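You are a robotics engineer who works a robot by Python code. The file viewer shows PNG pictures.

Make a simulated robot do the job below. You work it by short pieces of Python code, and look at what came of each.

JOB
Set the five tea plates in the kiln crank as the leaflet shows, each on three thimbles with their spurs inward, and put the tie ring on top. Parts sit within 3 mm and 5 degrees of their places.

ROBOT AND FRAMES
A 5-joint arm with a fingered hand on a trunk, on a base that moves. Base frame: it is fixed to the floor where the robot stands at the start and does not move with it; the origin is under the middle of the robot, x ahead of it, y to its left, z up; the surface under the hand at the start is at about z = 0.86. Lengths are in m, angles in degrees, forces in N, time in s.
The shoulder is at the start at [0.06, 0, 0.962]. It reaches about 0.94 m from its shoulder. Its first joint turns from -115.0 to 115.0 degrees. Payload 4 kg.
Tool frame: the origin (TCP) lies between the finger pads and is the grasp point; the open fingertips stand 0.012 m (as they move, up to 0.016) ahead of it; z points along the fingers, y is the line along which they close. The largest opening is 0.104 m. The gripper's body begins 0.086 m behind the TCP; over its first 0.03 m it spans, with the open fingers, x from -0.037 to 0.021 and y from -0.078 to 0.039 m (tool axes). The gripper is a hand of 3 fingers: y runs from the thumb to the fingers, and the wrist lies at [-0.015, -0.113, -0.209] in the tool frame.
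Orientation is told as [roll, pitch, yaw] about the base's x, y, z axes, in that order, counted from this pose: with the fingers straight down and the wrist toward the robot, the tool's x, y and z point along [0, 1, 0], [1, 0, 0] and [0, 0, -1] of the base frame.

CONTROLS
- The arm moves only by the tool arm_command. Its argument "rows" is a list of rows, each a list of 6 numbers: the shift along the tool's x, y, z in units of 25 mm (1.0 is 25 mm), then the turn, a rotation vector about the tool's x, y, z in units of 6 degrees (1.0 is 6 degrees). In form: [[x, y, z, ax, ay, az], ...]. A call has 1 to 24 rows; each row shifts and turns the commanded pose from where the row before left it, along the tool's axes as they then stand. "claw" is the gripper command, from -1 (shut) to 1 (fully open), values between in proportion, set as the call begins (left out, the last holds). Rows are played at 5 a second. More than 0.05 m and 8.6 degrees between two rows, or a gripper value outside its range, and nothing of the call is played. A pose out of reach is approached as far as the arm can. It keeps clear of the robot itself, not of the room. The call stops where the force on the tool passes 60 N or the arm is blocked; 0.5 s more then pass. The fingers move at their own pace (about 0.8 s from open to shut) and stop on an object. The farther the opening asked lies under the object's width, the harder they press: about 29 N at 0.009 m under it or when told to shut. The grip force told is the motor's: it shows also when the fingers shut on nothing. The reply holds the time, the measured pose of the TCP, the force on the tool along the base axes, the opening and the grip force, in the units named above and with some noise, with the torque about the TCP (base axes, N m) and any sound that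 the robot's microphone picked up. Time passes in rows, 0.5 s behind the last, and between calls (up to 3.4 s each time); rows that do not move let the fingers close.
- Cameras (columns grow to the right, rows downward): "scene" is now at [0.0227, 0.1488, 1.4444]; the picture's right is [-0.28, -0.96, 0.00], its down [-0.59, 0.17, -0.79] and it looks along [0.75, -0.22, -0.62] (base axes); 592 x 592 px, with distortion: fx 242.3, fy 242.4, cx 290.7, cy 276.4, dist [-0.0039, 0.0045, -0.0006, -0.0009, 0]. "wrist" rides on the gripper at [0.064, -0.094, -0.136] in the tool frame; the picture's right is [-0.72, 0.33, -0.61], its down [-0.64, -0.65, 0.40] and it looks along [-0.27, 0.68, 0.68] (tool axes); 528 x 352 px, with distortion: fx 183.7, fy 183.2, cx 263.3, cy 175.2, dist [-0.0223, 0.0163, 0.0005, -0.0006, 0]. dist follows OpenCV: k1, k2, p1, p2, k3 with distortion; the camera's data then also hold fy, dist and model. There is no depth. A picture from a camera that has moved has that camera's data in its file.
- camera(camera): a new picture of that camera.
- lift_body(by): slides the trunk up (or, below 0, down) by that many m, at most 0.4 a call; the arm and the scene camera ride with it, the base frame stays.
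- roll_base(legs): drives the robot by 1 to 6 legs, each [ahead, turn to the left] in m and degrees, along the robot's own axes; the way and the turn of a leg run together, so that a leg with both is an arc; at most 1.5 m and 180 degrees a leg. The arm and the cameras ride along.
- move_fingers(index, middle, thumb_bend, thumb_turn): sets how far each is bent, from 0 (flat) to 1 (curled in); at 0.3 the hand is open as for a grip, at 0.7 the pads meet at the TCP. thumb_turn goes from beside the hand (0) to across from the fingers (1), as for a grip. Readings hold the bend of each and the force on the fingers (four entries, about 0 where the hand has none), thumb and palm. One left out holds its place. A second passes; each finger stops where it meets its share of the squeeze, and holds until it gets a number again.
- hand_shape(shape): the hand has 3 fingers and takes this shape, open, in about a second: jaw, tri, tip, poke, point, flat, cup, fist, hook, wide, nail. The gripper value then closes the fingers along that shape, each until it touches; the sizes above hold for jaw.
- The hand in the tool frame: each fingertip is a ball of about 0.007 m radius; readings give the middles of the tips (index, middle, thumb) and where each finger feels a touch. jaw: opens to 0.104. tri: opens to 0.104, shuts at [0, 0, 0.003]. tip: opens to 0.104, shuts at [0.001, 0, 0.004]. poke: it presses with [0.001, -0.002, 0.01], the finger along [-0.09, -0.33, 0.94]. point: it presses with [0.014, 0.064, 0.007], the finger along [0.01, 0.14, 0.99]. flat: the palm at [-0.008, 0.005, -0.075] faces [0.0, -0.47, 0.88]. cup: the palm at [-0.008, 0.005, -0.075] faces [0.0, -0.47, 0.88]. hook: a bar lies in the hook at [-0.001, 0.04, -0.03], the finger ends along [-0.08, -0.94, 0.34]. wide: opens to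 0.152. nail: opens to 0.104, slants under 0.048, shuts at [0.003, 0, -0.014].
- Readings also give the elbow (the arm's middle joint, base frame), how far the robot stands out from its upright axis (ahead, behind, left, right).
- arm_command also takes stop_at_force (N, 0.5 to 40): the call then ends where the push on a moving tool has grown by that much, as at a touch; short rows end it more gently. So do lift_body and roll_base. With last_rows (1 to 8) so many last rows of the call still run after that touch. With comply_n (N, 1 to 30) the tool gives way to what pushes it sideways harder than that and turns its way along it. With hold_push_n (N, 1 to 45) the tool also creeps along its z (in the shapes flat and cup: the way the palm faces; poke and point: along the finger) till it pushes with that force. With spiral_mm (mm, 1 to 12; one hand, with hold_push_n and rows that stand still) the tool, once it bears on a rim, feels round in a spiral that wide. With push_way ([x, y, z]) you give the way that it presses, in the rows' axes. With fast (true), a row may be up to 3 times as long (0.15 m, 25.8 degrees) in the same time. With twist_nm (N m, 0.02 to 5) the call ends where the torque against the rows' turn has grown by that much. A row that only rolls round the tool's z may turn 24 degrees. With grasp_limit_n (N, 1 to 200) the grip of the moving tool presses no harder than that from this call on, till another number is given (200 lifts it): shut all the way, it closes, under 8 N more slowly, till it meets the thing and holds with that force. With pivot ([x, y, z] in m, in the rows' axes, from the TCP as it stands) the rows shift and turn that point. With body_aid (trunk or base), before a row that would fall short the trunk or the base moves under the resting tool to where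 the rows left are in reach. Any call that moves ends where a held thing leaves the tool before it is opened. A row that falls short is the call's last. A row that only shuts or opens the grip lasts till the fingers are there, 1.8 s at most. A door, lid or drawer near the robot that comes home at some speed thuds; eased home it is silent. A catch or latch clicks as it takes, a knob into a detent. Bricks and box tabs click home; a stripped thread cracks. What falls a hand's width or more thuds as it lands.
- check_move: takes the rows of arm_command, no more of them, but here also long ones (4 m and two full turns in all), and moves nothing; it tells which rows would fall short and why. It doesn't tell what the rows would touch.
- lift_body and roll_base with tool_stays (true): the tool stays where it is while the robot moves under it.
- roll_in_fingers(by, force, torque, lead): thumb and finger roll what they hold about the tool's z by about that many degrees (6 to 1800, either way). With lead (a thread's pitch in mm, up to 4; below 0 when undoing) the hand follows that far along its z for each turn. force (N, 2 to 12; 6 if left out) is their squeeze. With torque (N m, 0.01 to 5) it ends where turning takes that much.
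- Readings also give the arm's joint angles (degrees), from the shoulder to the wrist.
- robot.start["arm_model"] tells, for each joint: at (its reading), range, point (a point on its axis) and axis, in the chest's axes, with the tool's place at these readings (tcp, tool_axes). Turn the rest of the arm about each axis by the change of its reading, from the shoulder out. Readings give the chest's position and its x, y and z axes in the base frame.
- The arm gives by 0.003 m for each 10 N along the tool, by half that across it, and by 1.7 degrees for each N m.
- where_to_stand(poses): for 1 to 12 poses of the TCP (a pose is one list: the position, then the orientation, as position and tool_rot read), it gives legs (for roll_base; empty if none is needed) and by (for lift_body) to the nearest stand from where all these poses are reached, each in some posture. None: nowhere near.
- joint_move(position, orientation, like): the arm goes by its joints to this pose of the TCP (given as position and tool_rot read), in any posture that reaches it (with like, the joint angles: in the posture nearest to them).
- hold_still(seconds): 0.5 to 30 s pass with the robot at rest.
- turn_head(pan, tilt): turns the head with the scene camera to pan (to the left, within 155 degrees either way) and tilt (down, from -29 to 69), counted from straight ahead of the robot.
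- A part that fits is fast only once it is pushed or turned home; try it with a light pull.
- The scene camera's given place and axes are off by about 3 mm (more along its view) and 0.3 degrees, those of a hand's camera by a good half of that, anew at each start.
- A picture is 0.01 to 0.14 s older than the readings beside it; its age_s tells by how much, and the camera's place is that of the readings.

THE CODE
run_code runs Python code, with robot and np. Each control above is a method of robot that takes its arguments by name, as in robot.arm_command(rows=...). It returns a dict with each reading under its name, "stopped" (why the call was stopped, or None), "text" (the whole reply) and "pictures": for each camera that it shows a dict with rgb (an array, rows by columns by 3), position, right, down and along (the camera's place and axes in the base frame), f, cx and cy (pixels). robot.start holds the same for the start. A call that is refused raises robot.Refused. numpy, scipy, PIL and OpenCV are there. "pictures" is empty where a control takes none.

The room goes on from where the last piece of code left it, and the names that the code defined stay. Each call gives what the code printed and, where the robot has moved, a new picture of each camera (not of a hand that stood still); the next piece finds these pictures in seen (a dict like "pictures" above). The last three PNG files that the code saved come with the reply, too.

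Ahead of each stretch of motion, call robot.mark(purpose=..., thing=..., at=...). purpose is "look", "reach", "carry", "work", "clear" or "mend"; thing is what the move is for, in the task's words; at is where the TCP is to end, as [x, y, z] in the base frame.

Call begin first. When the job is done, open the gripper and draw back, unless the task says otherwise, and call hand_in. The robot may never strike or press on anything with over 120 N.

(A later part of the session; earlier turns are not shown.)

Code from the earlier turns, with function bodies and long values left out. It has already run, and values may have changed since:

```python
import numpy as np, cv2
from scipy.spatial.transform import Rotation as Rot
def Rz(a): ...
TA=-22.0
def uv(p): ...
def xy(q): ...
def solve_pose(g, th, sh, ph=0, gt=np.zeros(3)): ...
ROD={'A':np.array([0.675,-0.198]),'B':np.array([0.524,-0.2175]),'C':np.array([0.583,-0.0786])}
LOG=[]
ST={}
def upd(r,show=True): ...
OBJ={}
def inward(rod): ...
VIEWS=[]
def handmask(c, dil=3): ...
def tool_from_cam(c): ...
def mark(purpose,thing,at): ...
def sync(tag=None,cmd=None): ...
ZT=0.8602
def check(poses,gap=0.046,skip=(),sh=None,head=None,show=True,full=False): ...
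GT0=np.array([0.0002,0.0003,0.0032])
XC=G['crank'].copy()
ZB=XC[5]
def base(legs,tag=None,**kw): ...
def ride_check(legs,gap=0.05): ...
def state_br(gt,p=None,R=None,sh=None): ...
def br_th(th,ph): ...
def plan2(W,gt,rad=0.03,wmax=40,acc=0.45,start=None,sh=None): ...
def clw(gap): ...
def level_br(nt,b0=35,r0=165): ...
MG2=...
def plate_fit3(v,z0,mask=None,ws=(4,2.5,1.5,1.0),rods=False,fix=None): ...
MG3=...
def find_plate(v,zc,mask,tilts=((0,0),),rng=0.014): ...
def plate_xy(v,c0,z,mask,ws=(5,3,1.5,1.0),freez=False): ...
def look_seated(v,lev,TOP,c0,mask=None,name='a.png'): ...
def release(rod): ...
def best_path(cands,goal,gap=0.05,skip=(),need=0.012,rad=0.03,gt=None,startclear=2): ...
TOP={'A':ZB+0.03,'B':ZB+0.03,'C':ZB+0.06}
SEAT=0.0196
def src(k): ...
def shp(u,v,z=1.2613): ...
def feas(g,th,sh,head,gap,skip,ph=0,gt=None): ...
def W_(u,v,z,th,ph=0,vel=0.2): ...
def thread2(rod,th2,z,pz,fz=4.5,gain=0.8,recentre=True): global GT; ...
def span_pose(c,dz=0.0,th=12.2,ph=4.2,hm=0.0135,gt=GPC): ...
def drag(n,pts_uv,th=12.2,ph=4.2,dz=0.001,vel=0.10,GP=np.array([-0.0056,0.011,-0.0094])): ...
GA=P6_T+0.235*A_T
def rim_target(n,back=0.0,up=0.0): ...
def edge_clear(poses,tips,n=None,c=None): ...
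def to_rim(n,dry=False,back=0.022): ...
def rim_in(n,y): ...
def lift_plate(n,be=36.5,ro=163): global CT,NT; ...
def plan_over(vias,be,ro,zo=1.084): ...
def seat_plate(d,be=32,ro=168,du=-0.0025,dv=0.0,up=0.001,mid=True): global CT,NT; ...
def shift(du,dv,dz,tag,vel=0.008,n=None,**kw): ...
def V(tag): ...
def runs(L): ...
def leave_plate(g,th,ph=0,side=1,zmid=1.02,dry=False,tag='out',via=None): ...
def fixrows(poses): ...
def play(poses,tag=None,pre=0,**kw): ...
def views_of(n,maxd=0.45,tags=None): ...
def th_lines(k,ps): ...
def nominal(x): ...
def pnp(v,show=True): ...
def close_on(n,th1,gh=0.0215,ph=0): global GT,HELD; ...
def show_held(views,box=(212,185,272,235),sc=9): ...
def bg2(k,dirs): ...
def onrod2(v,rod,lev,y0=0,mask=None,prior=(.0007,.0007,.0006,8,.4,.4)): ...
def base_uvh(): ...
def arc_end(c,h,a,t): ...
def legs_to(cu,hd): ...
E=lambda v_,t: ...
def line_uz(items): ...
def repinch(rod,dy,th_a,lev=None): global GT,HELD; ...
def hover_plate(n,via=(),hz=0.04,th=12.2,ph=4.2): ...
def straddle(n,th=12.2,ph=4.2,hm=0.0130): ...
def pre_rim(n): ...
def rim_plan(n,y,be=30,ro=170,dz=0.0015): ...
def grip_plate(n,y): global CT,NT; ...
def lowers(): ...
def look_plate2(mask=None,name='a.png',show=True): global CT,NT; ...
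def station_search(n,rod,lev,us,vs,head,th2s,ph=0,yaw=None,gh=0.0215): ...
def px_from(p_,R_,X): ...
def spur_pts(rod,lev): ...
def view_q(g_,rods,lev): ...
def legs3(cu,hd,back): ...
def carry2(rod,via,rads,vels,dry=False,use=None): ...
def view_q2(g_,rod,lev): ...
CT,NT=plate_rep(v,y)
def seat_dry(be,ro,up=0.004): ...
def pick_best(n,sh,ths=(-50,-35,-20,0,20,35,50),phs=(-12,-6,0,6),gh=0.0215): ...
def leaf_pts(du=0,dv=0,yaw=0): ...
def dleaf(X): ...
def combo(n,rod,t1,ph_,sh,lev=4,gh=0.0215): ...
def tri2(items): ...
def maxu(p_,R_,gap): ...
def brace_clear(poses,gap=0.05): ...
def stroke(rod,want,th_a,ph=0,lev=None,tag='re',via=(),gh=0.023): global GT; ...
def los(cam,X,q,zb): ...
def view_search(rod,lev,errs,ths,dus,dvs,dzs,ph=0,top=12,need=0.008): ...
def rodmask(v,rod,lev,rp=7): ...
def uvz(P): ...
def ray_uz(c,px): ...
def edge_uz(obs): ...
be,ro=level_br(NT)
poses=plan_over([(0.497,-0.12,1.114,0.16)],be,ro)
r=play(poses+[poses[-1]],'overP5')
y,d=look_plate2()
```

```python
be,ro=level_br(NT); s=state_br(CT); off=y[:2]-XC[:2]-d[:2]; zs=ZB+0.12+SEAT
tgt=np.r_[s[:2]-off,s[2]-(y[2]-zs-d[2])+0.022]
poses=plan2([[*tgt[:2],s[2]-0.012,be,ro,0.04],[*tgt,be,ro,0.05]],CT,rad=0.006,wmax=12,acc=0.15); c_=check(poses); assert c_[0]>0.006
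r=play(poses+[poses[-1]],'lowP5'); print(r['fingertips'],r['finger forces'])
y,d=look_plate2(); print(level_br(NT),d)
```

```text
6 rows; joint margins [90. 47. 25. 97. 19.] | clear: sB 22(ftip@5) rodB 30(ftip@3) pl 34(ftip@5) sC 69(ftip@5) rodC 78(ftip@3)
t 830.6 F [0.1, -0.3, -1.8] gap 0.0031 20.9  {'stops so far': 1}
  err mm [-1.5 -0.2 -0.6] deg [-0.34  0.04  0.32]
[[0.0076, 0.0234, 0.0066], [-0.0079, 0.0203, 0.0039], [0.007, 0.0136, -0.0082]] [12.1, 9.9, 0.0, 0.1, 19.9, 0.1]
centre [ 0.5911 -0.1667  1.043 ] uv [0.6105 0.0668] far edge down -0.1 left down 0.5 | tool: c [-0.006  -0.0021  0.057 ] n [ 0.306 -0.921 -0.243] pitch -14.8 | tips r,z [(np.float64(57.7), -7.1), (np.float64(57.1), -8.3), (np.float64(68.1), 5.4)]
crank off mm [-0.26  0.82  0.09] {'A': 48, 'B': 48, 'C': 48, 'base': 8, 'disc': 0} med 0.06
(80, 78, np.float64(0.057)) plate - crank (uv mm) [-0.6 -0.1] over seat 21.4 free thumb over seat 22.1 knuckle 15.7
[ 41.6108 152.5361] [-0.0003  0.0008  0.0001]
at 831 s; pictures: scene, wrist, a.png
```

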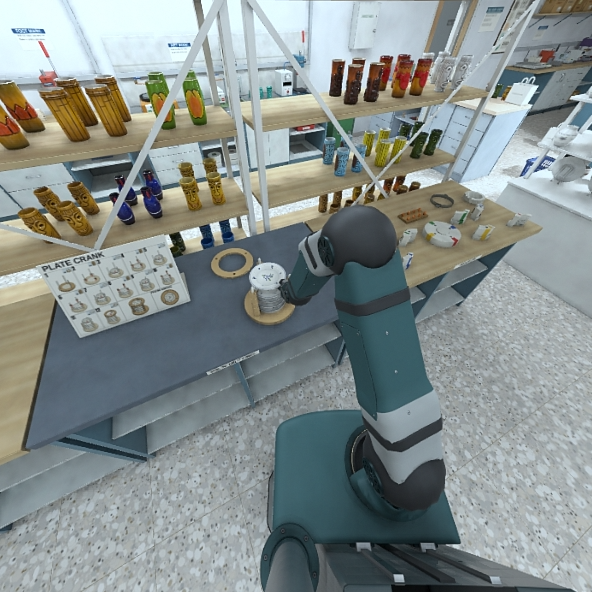

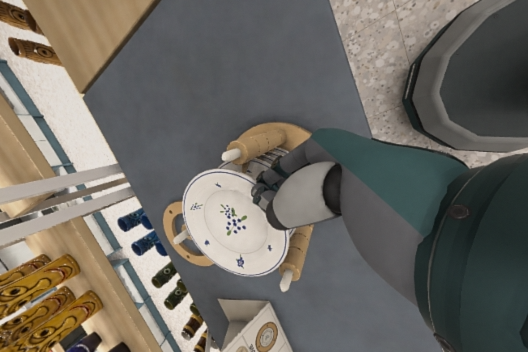

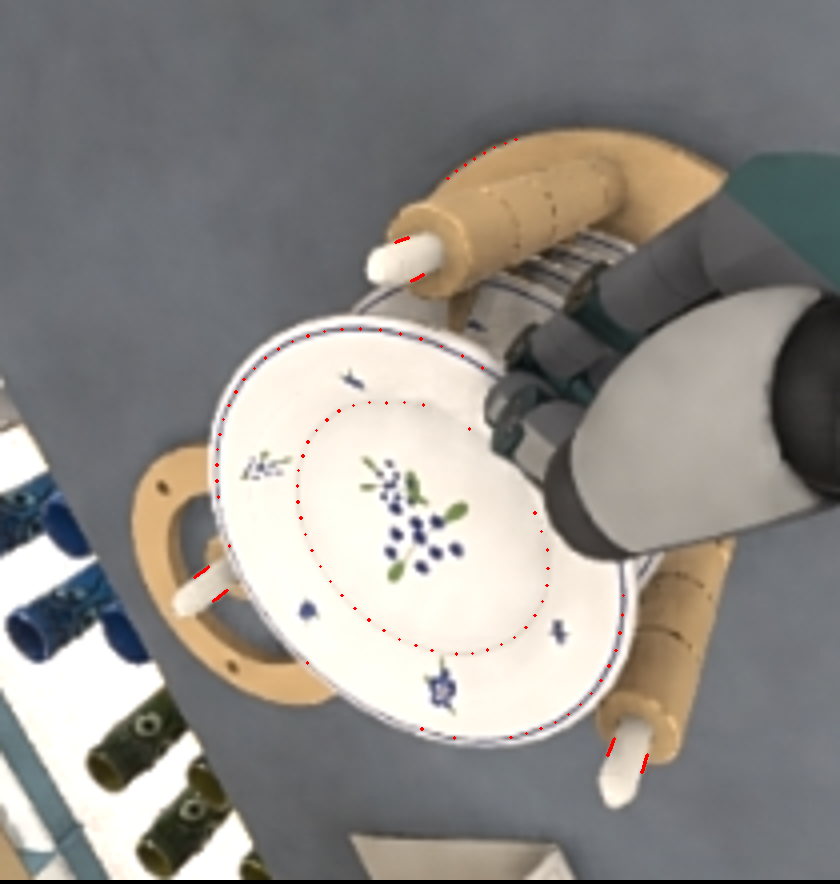

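```python
y,d=seat_plate(d,be=32,ro=160.5,du=0.0005,dv=0,up=0.004)
```

```text
final centre in tool [-0.005  -0.0079  0.0544] tips z [-0.0082 -0.0071  0.0062]
hinge move uv [-1.3467  5.5815] -19.11870397831361 e [0. 0. 0.]
10 rows; joint margins [89. 53. 25. 96. 12.] | clear: pl 15(ftip@9) sB 21(ftip@0) rodB 30(ftip@0) sC 64(ftip@9) rodC 73(ftip@9)
t 833.2 F [0.4, 0.1, -0.4] gap 0.0033 23.4  {'stops so far': 1}
  err mm [0.8 0.7 0.6] deg [-0.01 -0.14  0.08]
[[0.0076, 0.0234, 0.0066], [-0.0079, 0.0203, 0.0039], [0.007, 0.0136, -0.0082]] [0.53, 0.6, 0.8, 1.0] [12.8, 10.6, 0.1, 0.1, 23.1, 0.1] [[0.008, 0.0232, -0.0034], [-0.0083, 0.0167, 0.003], [0.0033, 0.0171, -0.0017]]
(100, 78, np.float64(0.045))
centre [ 0.5932 -0.165   1.0241] uv [0.6119 0.0692] far edge down 1.3 left down -2.9 | tool: c [-0.0064 -0.0076  0.0546] n [ 0.228 -0.907 -0.353] pitch -21.3 | tips r,z [(np.float64(58.3), -8.0), (np.float64(57.4), -7.8), (np.float64(67.4), 6.0)]
crank off mm [0.75 0.59 9.1 ] {'A': 48, 'B': 48, 'C': 48, 'base': 6, 'disc': 8} med 0.08
plate - crank (uv mm) [-0.2253  2.1461] z above base 133.0
[ 34.1025 155.949 ] [0.0007 0.0006 0.0091] knuckle over lower rim mm -5.4
at 833 s; pictures: scene, wrist, a.png
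```

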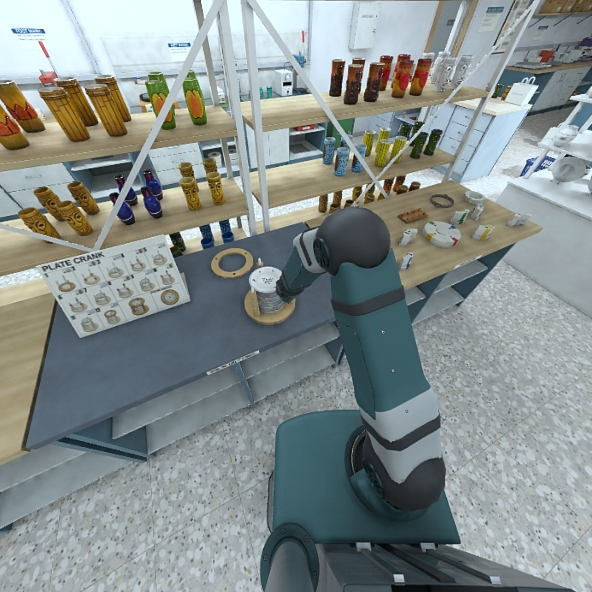

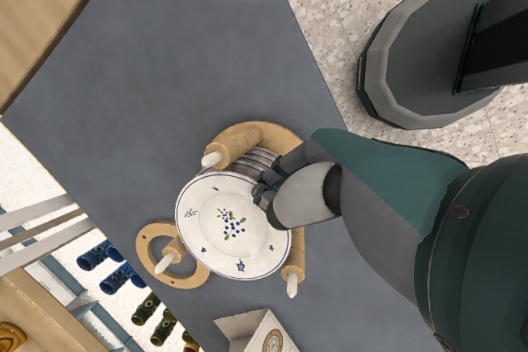

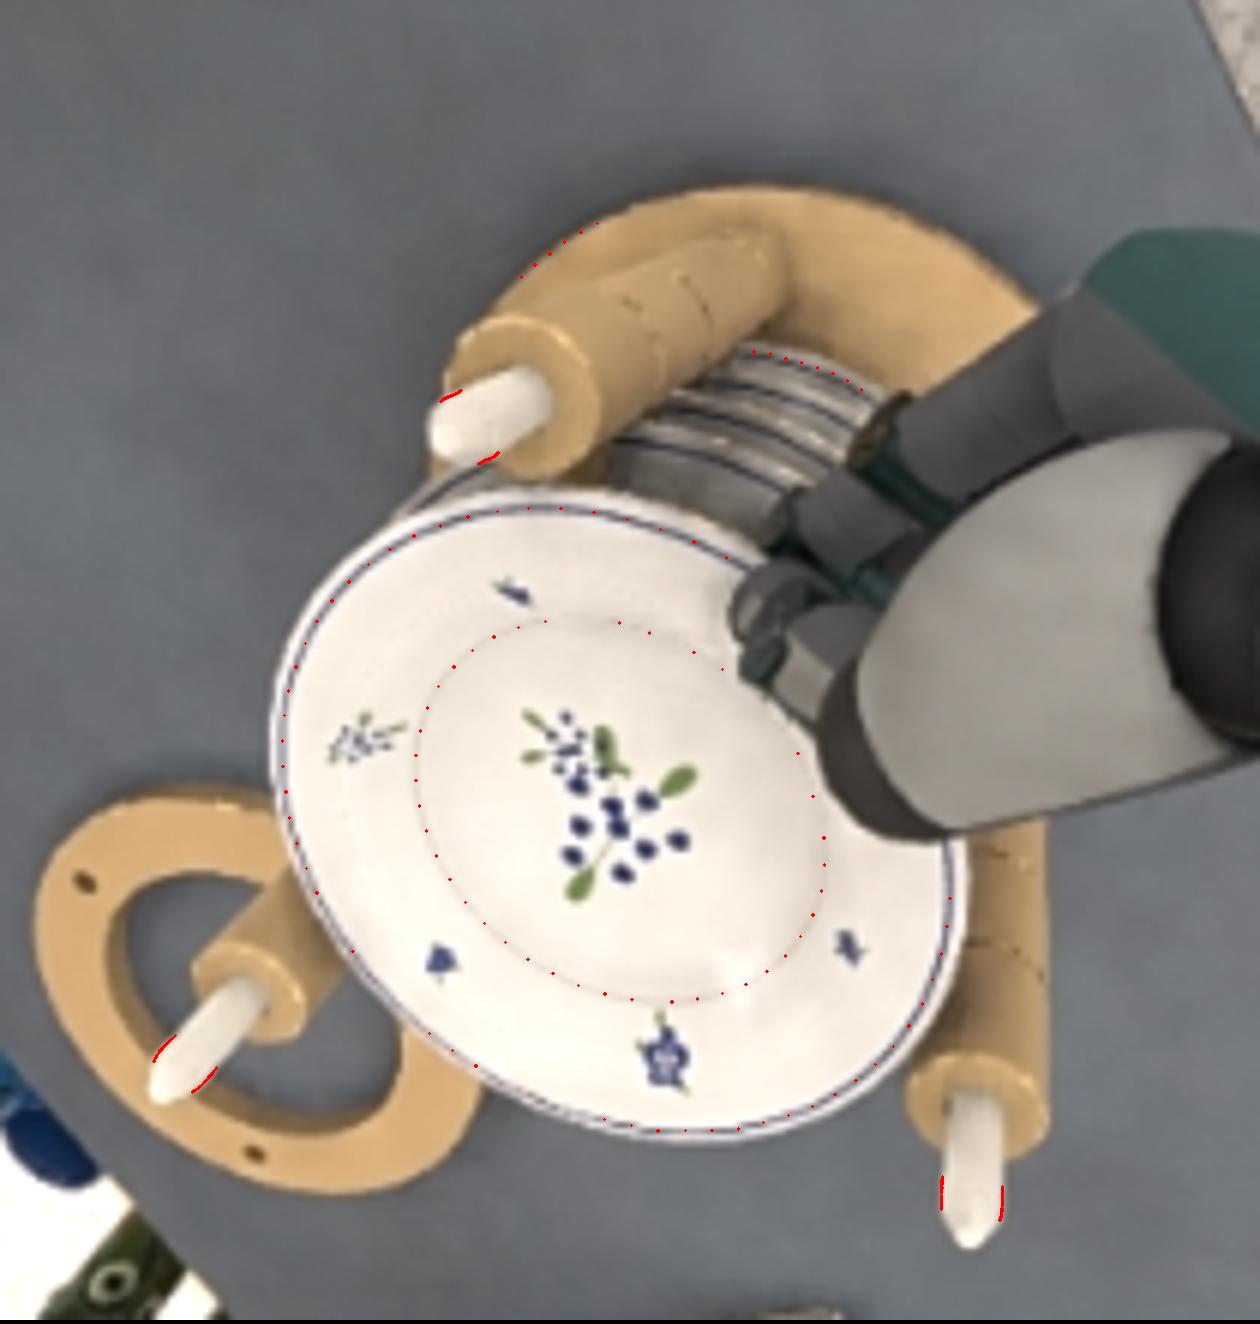

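```python
y,d=look_plate2(); print(y,d)
v=ST['c']; n_=Rot.from_rotvec([y[3],y[4],0],degrees=True).apply([0,0,1])
for rod in 'ABC':
    a=np.radians(inward(rod)); P_=ROD[rod]+d[:2]+0.024*np.array([np.cos(a),np.sin(a)]); print(rod,'rim plane over seat at spur mm',round((y[2]-(n_[:2]@(P_-y[:2]))/n_[2]-(ZB+0.12+SEAT+d[2]))*1000,1))
```

```text
centre [ 0.5932 -0.165   1.0241] uv [0.6119 0.0692] far edge down 1.3 left down -2.9 | tool: c [-0.0064 -0.0076  0.0546] n [ 0.228 -0.907 -0.353] pitch -21.3 | tips r,z [(np.float64(58.3), -8.0), (np.float64(57.4), -7.8), (np.float64(67.4), 6.0)]
crank off mm [0.69 0.51 0.06] {'A': 48, 'B': 48, 'C': 48, 'base': 6, 'disc': 0} med 0.1
(100, 78, np.float64(0.045)) plate - crank (uv mm) [-0.2  2.2] over seat 2.5 free thumb over seat 4.8 knuckle 3.7
[ 0.5932 -0.165   1.0241  3.1476  0.6397] [0.0007 0.0005 0.0001]
A rim plane over seat at spur mm 0.4
B rim plane over seat at spur mm 0.8
C rim plane over seat at spur mm 5.9
at 833 s; pictures: a.png
```

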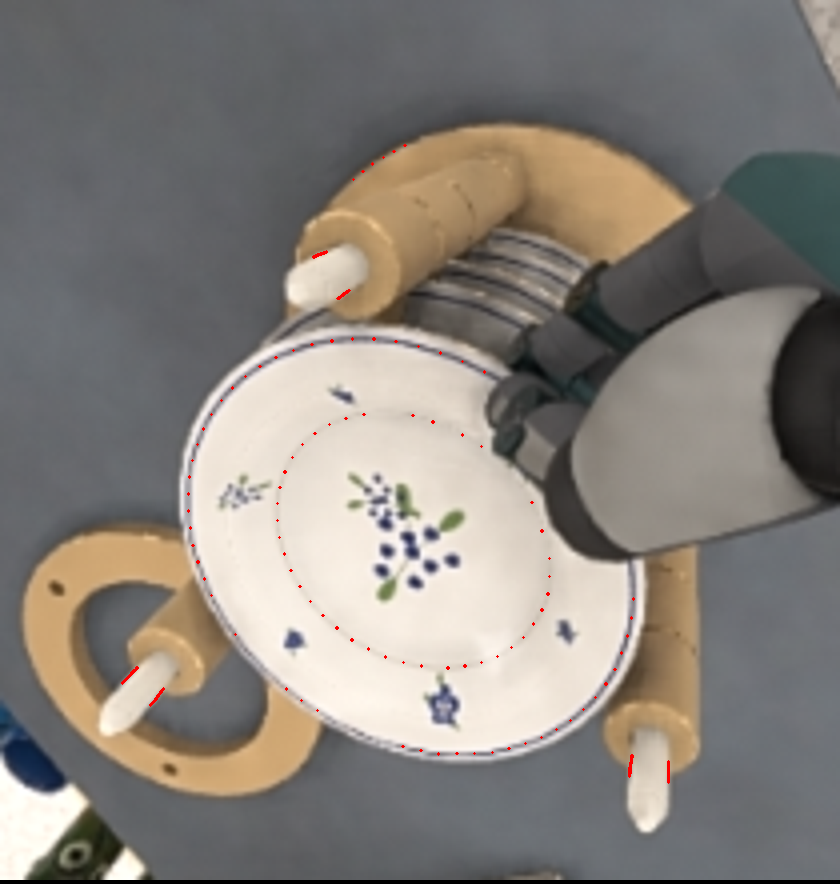

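```python
seats=[w for w in VIEWS if w.get('tag')=='seatP']
def meas(w,lev):
    p_,R_=tool_from_cam(w); y0=np.r_[XC[:2],ZB+0.03*lev+SEAT+0.002,0,0]; best=None
    for du in (-0.004,0,0.004):
        y_,q_,pts=plate_fit3(w,y0+np.r_[xy([du,0]),0,0,0],rods=True,mask=MG2,ws=(6,4,2.5,1.5,1.0))
        if best is None or q_[0]+q_[1]>best[1][0]+best[1][1]: best=(y_,q_)
    y_,q_=best; n_=Rot.from_rotvec([y_[3],y_[4],0],degrees=True).apply([0,0,1]); hs=[]
    for rod in 'ABC':
        a=np.radians(inward(rod)); P_=ROD[rod]+0.024*np.array([np.cos(a),np.sin(a)]); hs.append(round((y_[2]-(n_[:2]@(P_-y_[:2]))/n_[2]-(ZB+0.03*lev+SEAT))*1000,1))
    print(w['tag'],lev,q_[:2],'plate uv mm',(uv(y_[:2]-XC[:2])*1000).round(1),'h ABC',np.array(hs),'tcp',((uvz(p_)-[0.56,0.06,ZB+0.03*lev+SEAT])*1000).round(1),'tips',[((uvz(p_+R_@np.array(t))-[0.56,0.06,ZB+0.03*lev+SEAT])*1000).round(1).tolist() for t in w['tips'][:2]])
for w,lev in ((seats[0],1),(V('ctrP3'),1),(V('easeP3'),1),(seats[1],2),(V('easeP2a'),2),(V('ctrP2'),2),(seats[2],3),(V('easeP1'),3),(V('ctrP1a'),3),(V('ctrP1b'),3),(V('ctrP1c'),3),(V('ctrP1d'),3),(seats[3],4)): meas(w,lev)
p_,R_=ST['p'],ST['R']; print([((uvz(p_+R_@np.array(t))-[0.56,0.06,ZB+0.12+SEAT])*1000).round(1).tolist() for t in V('easeP2a')['tips']])
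```

```text
seatP 1 (76, 68) plate uv mm [-2.5  3. ] h ABC [0.6 1.  0.8] tcp [ -0.1 -11.1  18.8] tips [[-1.9, -21.5, -7.8], [-6.3, -2.9, -7.1]]
ctrP3 1 (71, 67) plate uv mm [-1.1  1.7] h ABC [0.3 2.  1. ] tcp [  1.6 -13.1  19.9] tips [[-0.1, -23.5, -6.6], [-4.6, -5.1, -8.0]]
easeP3 1 (73, 65) plate uv mm [-1.7  1.6] h ABC [-0.1 -0.  -0.1] tcp [  1.6 -13.1  20.1] tips [[-6.9, -24.4, -16.2], [-7.6, -7.1, -12.9]]
seatP 2 (84, 74) plate uv mm [ 0.1 -1. ] h ABC [1.2 1.2 8.9] tcp [-1.3  9.9 19.5] tips [[-4.8, -0.6, -3.9], [-3.0, 18.3, -1.5]]
easeP2a 2 (88, 72) plate uv mm [-2.5 -1.8] h ABC [0.7 1.2 5. ] tcp [-0.6 10.3 19.3] tips [[-10.1, 0.8, -9.9], [-6.1, 17.1, -9.6]]
ctrP2 2 (97, 71) plate uv mm [ 1.8 -0.4] h ABC [0.1 0.5 0.5] tcp [ 5.8 13.9 18.9] tips [[-3.9, 4.6, -10.3], [-0.4, 21.3, -8.9]]
seatP 3 (87, 67) plate uv mm [-0.1  1.2] h ABC [ 0.  -0.2  7.6] tcp [-2.2 11.5 21.5] tips [[-8.9, -0.3, -6.2], [-3.2, 18.9, -1.8]]
easeP1 3 (86, 81) plate uv mm [ 4.6 -3.9] h ABC [ 0.7  0.4 15.2] tcp [-2.2 11.5 21.5] tips [[-12.9, 2.0, -9.9], [-2.3, 19.4, 3.0]]
ctrP1a 3 (90, 83) plate uv mm [ 4.2 -3.1] h ABC [0.5 0.5 7.3] tcp [-1.3 12.2 22.2] tips [[-12.1, 5.2, -5.7], [-4.4, 19.1, -4.9]]
ctrP1b 3 (90, 79) plate uv mm [-1.1  1.3] h ABC [-0.3  0.1  5. ] tcp [-6.3 16.4 21. ] tips [[-17.4, 8.2, -6.1], [-9.5, 23.2, -6.1]]
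ctrP1c 3 (93, 81) plate uv mm [-0.4 -0.9] h ABC [-0.2 -0.1  0. ] tcp [-5.4 15.  17.2] tips [[-14.8, 6.5, -10.7], [-8.4, 21.1, -8.4]]
ctrP1d 3 (91, 85) plate uv mm [ 0.1 -0.8] h ABC [-0.5 -0.4 -0.4] tcp [-5.  17.2 14.6] tips [[-14.3, 8.8, -13.3], [-8.8, 25.0, -13.4]]
seatP 4 (100, 78) plate uv mm [0.2 3. ] h ABC [0.4 0.8 5.9] tcp [ 1.  -7.6 17.2] tips [[1.2, -19.7, -5.3], [-4.0, -4.5, -4.2]]
[[-3.9, -20.4, -11.9], [-6.7, -3.9, -11.8], [-8.4, -20.0, 9.9]]
at 833 s; pictures: none, as the robot has not moved
```

```python
r=shift(0.0017,-0.0008,0.0002,'ctrP5a'); y,d=look_plate2(show=False)
off=uv(y[:2]-XC[:2]-d[:2])
if -0.0003<off[0]<0.003 and abs(off[1])<0.0026:
    r=robot.move_fingers(index=0.515,middle=0.555); upd(r); sync('easeP5'); print(r['fingertips'],r['bend'],r['finger forces'],r.get('touch'))
    meas(ST['c'],4)
    v=ST['c']; p_,R_=tool_from_cam(v); CT=R_.T@(np.r_[XC[:2],ZB+0.12+SEAT+0.001]-p_); NT=R_.T@np.array([0,0,1.]); y,d=look_plate2()
```

```text
t 834.2 F [-0.1, 0.1, -0.7] gap 0.0033 23.4  {'stops so far': 1}
  err mm [-0.4  0.2  0.1] deg [-0.03  0.01  0.1 ]
centre [ 0.5941 -0.166   1.0244] uv [0.6131 0.0686] far edge down 1.2 left down -2.9 | tool: c [-0.0065 -0.0077  0.0546] n [ 0.228 -0.907 -0.355] pitch -21.4 | tips r,z [(np.float64(58.3), -8.0), (np.float64(57.4), -7.7), (np.float64(67.4), 6.0)]
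crank off mm [0.83 0.11 0.07] {'A': 48, 'B': 48, 'C': 48, 'base': 7, 'disc': 0} med 0.09
(93, 79, np.float64(0.045)) plate - crank (uv mm) [0.7 2. ] over seat 2.8 free thumb over seat 5.1 knuckle 4.0
t 835.5 stop None p [0.5408, -0.1626, 1.0404] [25.2, 65.5, -164.7] F [0.0, -0.3, -0.5] [0.02, 0.02, -0.01] gap 0.0065 0.0
[[0.0062, 0.0318, 0.0041], [-0.0099, 0.0269, 0.0039], [0.007, 0.0136, -0.0082]] [0.51, 0.55, 0.81, 1.0] [0.0, 0.1, 0.0, 0.0, 0.0, 0.0] None
easeP5 4 (95, 75) plate uv mm [0.5 1.9] h ABC [1.1 0.9 1.1] tcp [ 2.5 -8.5 18. ] tips [[-2.7, -21.8, -11.4], [-5.2, -5.2, -9.7]]
centre [ 0.5931 -0.1661  1.0225] uv [0.6121 0.0682] far edge down -0.1 left down -0.1 | tool: c [-0.0071 -0.0051  0.0544] n [ 0.178 -0.909 -0.376] pitch -22.4 | tips r,z [(np.float64(62.5), -12.3), (np.float64(58.9), -10.6), (np.float64(66.2), 9.0)]
crank off mm [ 1.03 -0.01  0.07] {'A': 48, 'B': 48, 'C': 48, 'base': 7, 'disc': 0} med 0.08
(95, 75, np.float64(0.052)) plate - crank (uv mm) [-0.4  1.5] over seat 0.9 free thumb over seat 5.6 knuckle 4.5
at 835 s; pictures: scene, wrist, a.png
```

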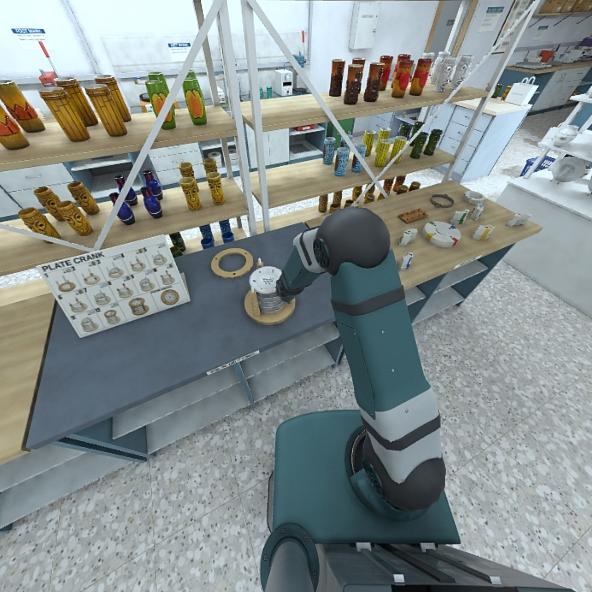

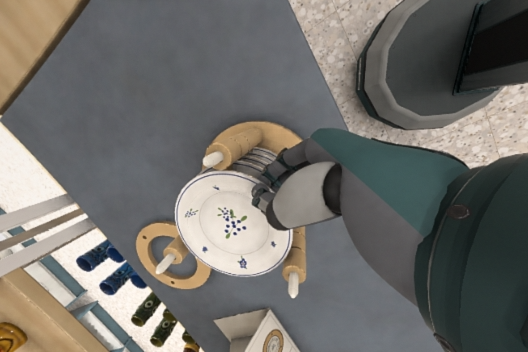

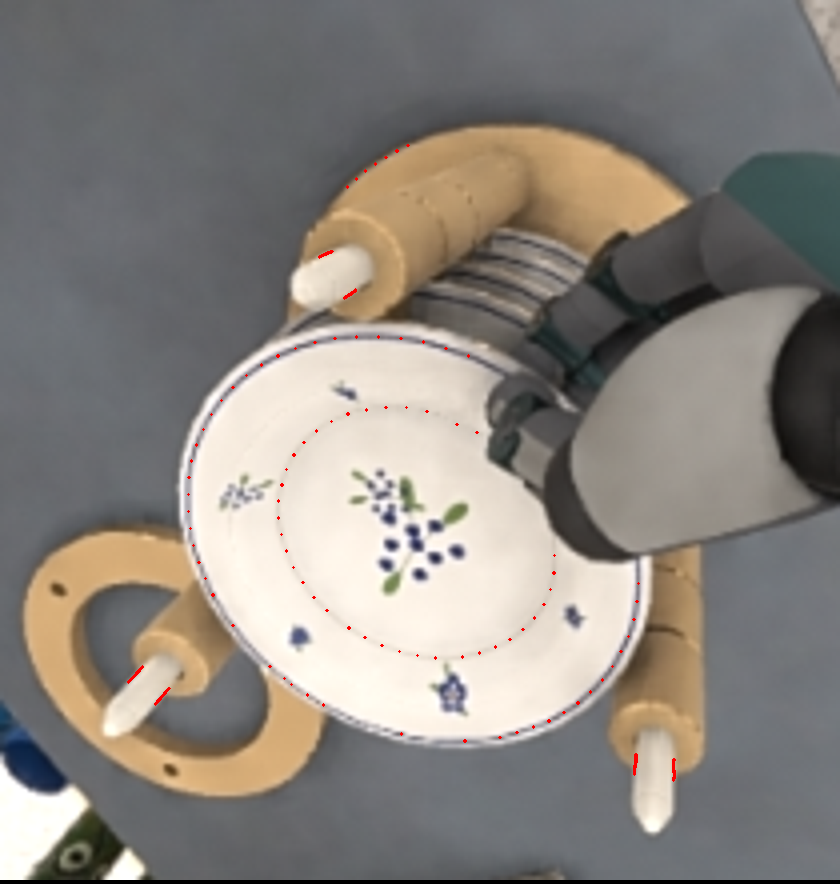

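```python
ST['plate_c5']=y[:3].copy()
RINGC=OBJ['ring'][0].copy(); print(OBJ['ring'],uv(RINGC))
c0,h0=base_uvh(); hv=np.array([np.cos(np.radians(h0)),np.sin(np.radians(h0))]); shu=uv(ST['sh'][:2])
for d_ in (0.19,0.205,0.22,0.235):
    sh=shp(*(shu+d_*hv)); out=[]
    for g,th in (([*RINGC,ZT+0.011],-45),([*RINGC,ZT+0.011],-20),([*RINGC,ZT+0.011],0),([*RINGC,ZT+0.011],20),([*RINGC,ZT+0.05],0),([*XC[:2],1.11],0),([*XC[:2],1.043],0)):
        try:
            p_,R_,yw_,al=solve_pose(np.array(g),th,sh,0,np.zeros(3)); rs,m=check([(p_,R_)],0.09,sh=sh,show=False,full=True)
            out.append((round(yw_-TA,1),'ik' if rs==-1 else int(m[2])))
        except Exception as e: out.append('np')
    print(d_,(shu+d_*hv).round(3),out)
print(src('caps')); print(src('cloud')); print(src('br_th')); print(GA)
```

```text
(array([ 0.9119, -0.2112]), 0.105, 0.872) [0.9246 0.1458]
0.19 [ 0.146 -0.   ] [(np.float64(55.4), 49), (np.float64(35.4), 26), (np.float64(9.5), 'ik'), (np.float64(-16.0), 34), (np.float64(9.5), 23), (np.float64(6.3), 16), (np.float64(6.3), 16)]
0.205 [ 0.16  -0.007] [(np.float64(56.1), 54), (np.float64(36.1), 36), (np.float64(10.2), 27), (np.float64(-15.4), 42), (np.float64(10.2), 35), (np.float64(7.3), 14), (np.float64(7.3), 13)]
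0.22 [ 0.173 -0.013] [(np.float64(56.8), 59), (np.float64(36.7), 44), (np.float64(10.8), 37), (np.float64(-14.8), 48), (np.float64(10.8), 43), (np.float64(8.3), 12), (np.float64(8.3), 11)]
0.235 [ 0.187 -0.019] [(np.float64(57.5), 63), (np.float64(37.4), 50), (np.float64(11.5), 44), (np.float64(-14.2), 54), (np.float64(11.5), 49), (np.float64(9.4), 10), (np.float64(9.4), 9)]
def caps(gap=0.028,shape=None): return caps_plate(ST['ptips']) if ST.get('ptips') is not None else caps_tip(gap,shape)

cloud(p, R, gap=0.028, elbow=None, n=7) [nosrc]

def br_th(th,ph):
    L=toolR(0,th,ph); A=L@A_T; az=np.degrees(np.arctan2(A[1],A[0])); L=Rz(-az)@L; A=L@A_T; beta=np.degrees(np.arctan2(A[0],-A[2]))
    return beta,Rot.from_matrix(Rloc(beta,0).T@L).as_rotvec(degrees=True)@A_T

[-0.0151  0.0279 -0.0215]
at 835 s; pictures: none, as the robot has not moved
```

```python
mark('clear','tea plate',ST['p']-0.05*np.r_[Rz(TA+11)[:2,0],0])
r=robot.move_fingers(thumb_bend=0.72); upd(r); sync('relP5'); print(r['fingertips'],r['bend'],r['finger forces']); ST['ptips']=np.array(r['fingertips'])
meas(ST['c'],4)
print(OBJ['pl'],ST['plate_top'],ST['plate_c'])
old_pl=OBJ['pl']; OBJ['pl']=(XC[:2].copy(),old_pl[1],ZB+0.12+SEAT+0.001)
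for g_,th_ in (((0.47,0.11,1.135),-8),((0.48,0.11,1.135),0),((0.47,0.10,1.135),5)):
    poses,c_=leave_plate([*xy(g_[:2]),g_[2]],th_,zmid=1.09); print(len(poses),c_,edge_clear(poses,ST['ptips']))
```

```text
t 836.3 stop None p [0.5408, -0.1626, 1.0404] [25.2, 65.5, -164.7] F [-1.0, 0.3, 0.4] [0.03, -0.04, -0.02] gap 0.0209 0.1
[[0.0062, 0.0318, 0.0041], [-0.0099, 0.0269, 0.0039], [0.0013, -0.0037, 0.0022]] [0.51, 0.55, 0.73, 1.0] [0.0, 0.1, 0.0, 0.0, 0.0, 0.0]
relP5 4 (93, 70) plate uv mm [0.5 1.9] h ABC [1.1 0.9 1.1] tcp [ 2.5 -8.5 18. ] tips [[-2.8, -21.8, -11.3], [-5.2, -5.2, -9.7]]
(array([ 0.591 , -0.1693]), 0.0705, np.float64(0.9925369039643872)) 0.9915369039643872 [ 0.591  -0.1693]
25 rows; joint margins [ 84.  29.  23. 105.  12.] | clear: pl 3(ftip@0) sB 33(ftip@0) rodB 42(ftip@0) rodC 65(ttip@8) sC 68(ttip@7)
27 (np.float64(0.003320505860108326), np.float64(11.788323624587605)) ((np.float64(0.1423), 'ftip', 0), (1,), np.float64(14.5))
23 rows; joint margins [ 85.  30.  23. 104.  12.] | clear: pl 4(ftip@0) sB 33(ftip@0) rodB 42(ftip@0) rodC 65(ttip@8) sC 68(ttip@7)
25 (np.float64(0.0038191666994625076), np.float64(11.82197649420715)) ((np.float64(0.1423), 'ftip', 0), (1,), np.float64(14.5))
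22 rows; joint margins [ 87.  29.  22. 106.  12.] | clear: pl 4(ftip@0) sB 33(ftip@0) rodB 42(ftip@0) rodC 70(ttip@7) sC 73(ttip@6)
24 (np.float64(0.003579867321327028), np.float64(11.805108667716098)) ((np.float64(0.1423), 'ftip', 0), (1,), np.float64(14.5))
at 836 s; pictures: scene, wrist
```

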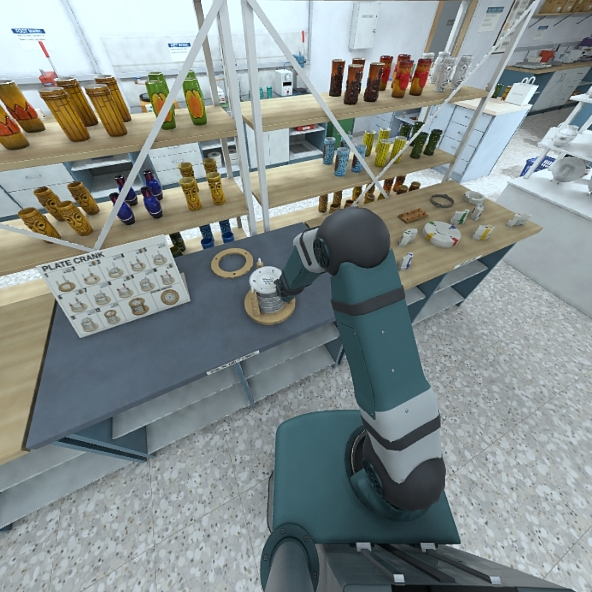

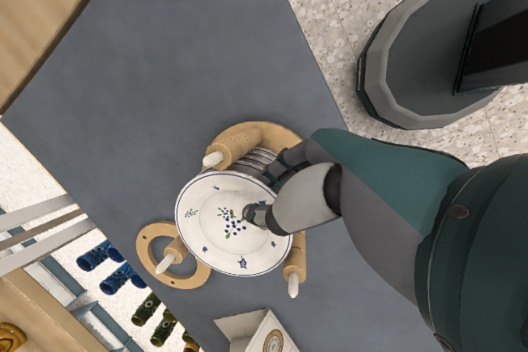

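```python
s=state_br(GA); zd=ST['R'][:,2]*[1,1,0]; zd/=np.linalg.norm(zd); th_=-4; be,ro=br_th(th_,0)
pe,Re,yw,al=solve_pose(np.r_[xy([0.445,0.11]),1.135],th_,ST['sh'],0,GT0); e=pe+Re@GA
a=s[:3]-0.022*zd+[0,0,-0.0008]; b_=s[:3]-0.052*zd+[0,0,0.004]; m=0.55*b_+0.45*e; m[2]=1.095
W=[[*a,s[3],s[4],0.035],[*b_,s[3]-1,s[4]-2,0.08],[*m,0.5*(s[3]+be)-4,s[4]+0.5*(ro-s[4]),0.22],[*e,be,ro,0.2]]
poses=plan2(W,GA,rad=[0.008,0.02,0.1],wmax=42); 
for i in range(2,9): check(poses[i:i+1])
c_=check(poses[3:]); print(len(poses)); assert c_[0]>0.006 and c_[1]>3
k=9
mark('clear','tea plate',pe); r=play(poses[:k],'outP5a'); print(r['stopped'])
assert r['stopped'] is None or 'left' in r['stopped']
```

```text
1 rows; joint margins [ 90.  52.  27. 109.  12.] | clear: pl -0(ftip@0) sB 31(ftip@0) rodB 40(ftip@0) sC 75(ftip@0) rodC 83(ttip@0)
1 rows; joint margins [ 90.  51.  25. 108.  12.] | clear: pl 14(ftip@0) sB 38(ftip@0) rodB 47(ftip@0) sC 81(ttip@0) rodC 89(ttip@0)
1 rows; joint margins [ 91.  49.  22. 108.  16.] | clear: pl 28(ttip@0) sB 50(ftip@0) rodB 59(ftip@0) sC 88(ttip@0) rodC 96(ttip@0)
1 rows; joint margins [ 90.  47.  22. 109.  24.] | clear: pl 29(ftip@0) sB 53(ftip@0) rodB 62(ftip@0) sC 83(ttip@0) rodC 89(ttip@0)
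1 rows; joint margins [ 90.  46.  22. 110.  32.] | clear: pl 28(ftip@0) sB 55(ftip@0) rodB 64(ftip@0) sC 79(ttip@0) rodC 83(ttip@0)
1 rows; joint margins [ 90.  45.  21. 111.  40.] | clear: pl 29(ftip@0) sB 59(ftip@0) rodB 68(ftip@0) sC 76(ttip@0) rodC 78(ttip@0)
1 rows; joint margins [ 90.  44.  21. 112.  48.] | clear: pl 32(ftip@0) sB 64(ftip@0) rodB 72(ftip@0) sC 75(ttip@0) rodC 75(ttip@0)
23 rows; joint margins [ 85.  28.  18. 108.  12.] | clear: pl 14(ftip@0) sB 38(ftip@0) rodB 47(ftip@0) rodC 73(ttip@6) sC 75(ttip@5)
26
t 838.6 F [-1.1, -0.4, 0.5] gap 0.021 0.0  {'stops so far': 1}
  err mm [ 0.3  0.5 -0.1] deg [ 0.16  0.01 -0.19]
None
at 839 s; pictures: scene, wrist
```

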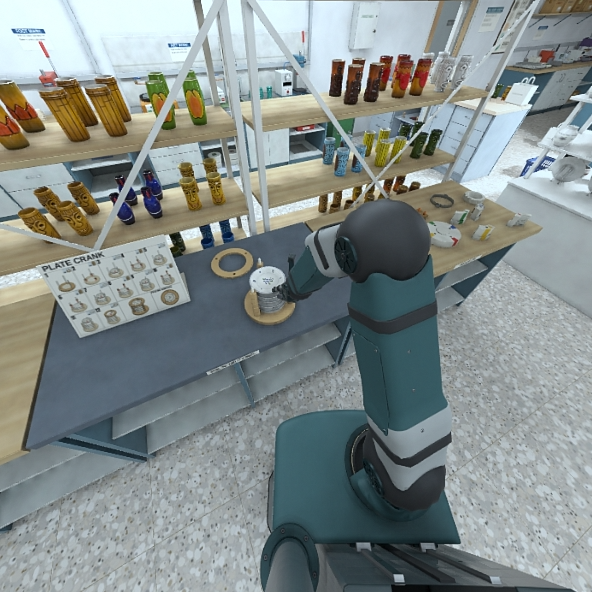

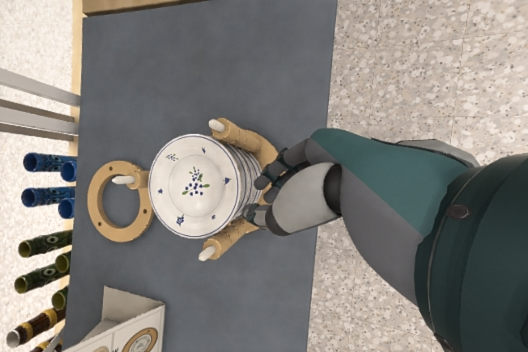

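```python
v=ST['c']; off,d,y=look_seated(v,4,TOP,XC[:2],mask=MG3|MG2|handmask(v,3),name='b.png')
ST['plate_top']=ZB+0.12+SEAT; ST['plate_c']=XC[:2]+off; OBJ['pl']=(ST['plate_c'].copy(),0.0705,ST['plate_top']+0.001); ST['lev']=5
ST['ptips']=np.array([[0.006,0.0495,0.0037],[-0.011,0.0495,0.004],[0,-0.05,0.003]])
rest=poses[k:]; c_=check(rest); assert c_[0]>0.01
r=play(rest,'outP5b',claw=clw(0.085)); print(r['fingertips'],r['bend']); ST['ptips']=np.array(r['fingertips'])
rc=ride_check([[0.22,0]]); assert rc[0]>0.03 and rc[1]>0.02
mark('reach','tie ring',np.r_[RINGC,ZT+0.011]); r=base([[0.22,0]],'ringSt')
v=ST['c']; off,d,y=look_seated(v,4,TOP,XC[:2],mask=handmask(v,4))
```

```text
crank off mm [0.04 0.64 0.05] {'A': 48, 'B': 48, 'C': 48, 'base': 5, 'disc': 0} med 0.04
(133, 85, np.float64(0.062)) plate - crank (uv mm) [-0.1  1.5] z 19.0
17 rows; joint margins [ 85.  28.  18. 111.  56.] | clear: pl 31(ftip@0) sB 59(ftip@0) rodB 67(ftip@0) rodC 72(ttip@0) sC 79(ftip@5)
t 842.5 F [-1.0, -0.3, -0.1] gap 0.0854 0.0  {'stops so far': 1}
  err mm [-0.5 -0.4 -1.4] deg [0.03 0.16 0.03]
[[0.0058, 0.0489, 0.0045], [-0.0109, 0.0494, 0.0037], [0.0, -0.0498, 0.0022]] [0.38, 0.38, 0.37, 0.99]
ride: arm (np.float64(0.075), 'rodA', 'ftip') base to uprights 0.043 end uv [0.117  0.0104] shoulder [ 0.1735 -0.0129] head -25.1 tcp [0.6436 0.0161]
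t 844.0 stop None p [0.6053, -0.2305, 1.1356] [-3.9, 0.4, -14.6] F [-0.3, -0.1, -0.1] [0.04, 0.03, 0.01] gap 0.0854 0.1
base [0.1171, -0.0328, -47.2] shoulder uv [ 0.1771 -0.0181] 1.261756 head -25.200000000000003 q [-27.7, 10.3, 0.0, 128.4, 0.0, 4.5, -6.4] {'stops so far': 1}
crank off mm [-1.02  0.02  4.12] {'A': 48, 'B': 48, 'C': 48, 'base': 40, 'disc': 0} med 0.16
(140, 87, np.float64(0.047)) plate - crank (uv mm) [-0.6  1.5] z 14.6
at 844 s; pictures: scene, wrist, b.png, a.png
```

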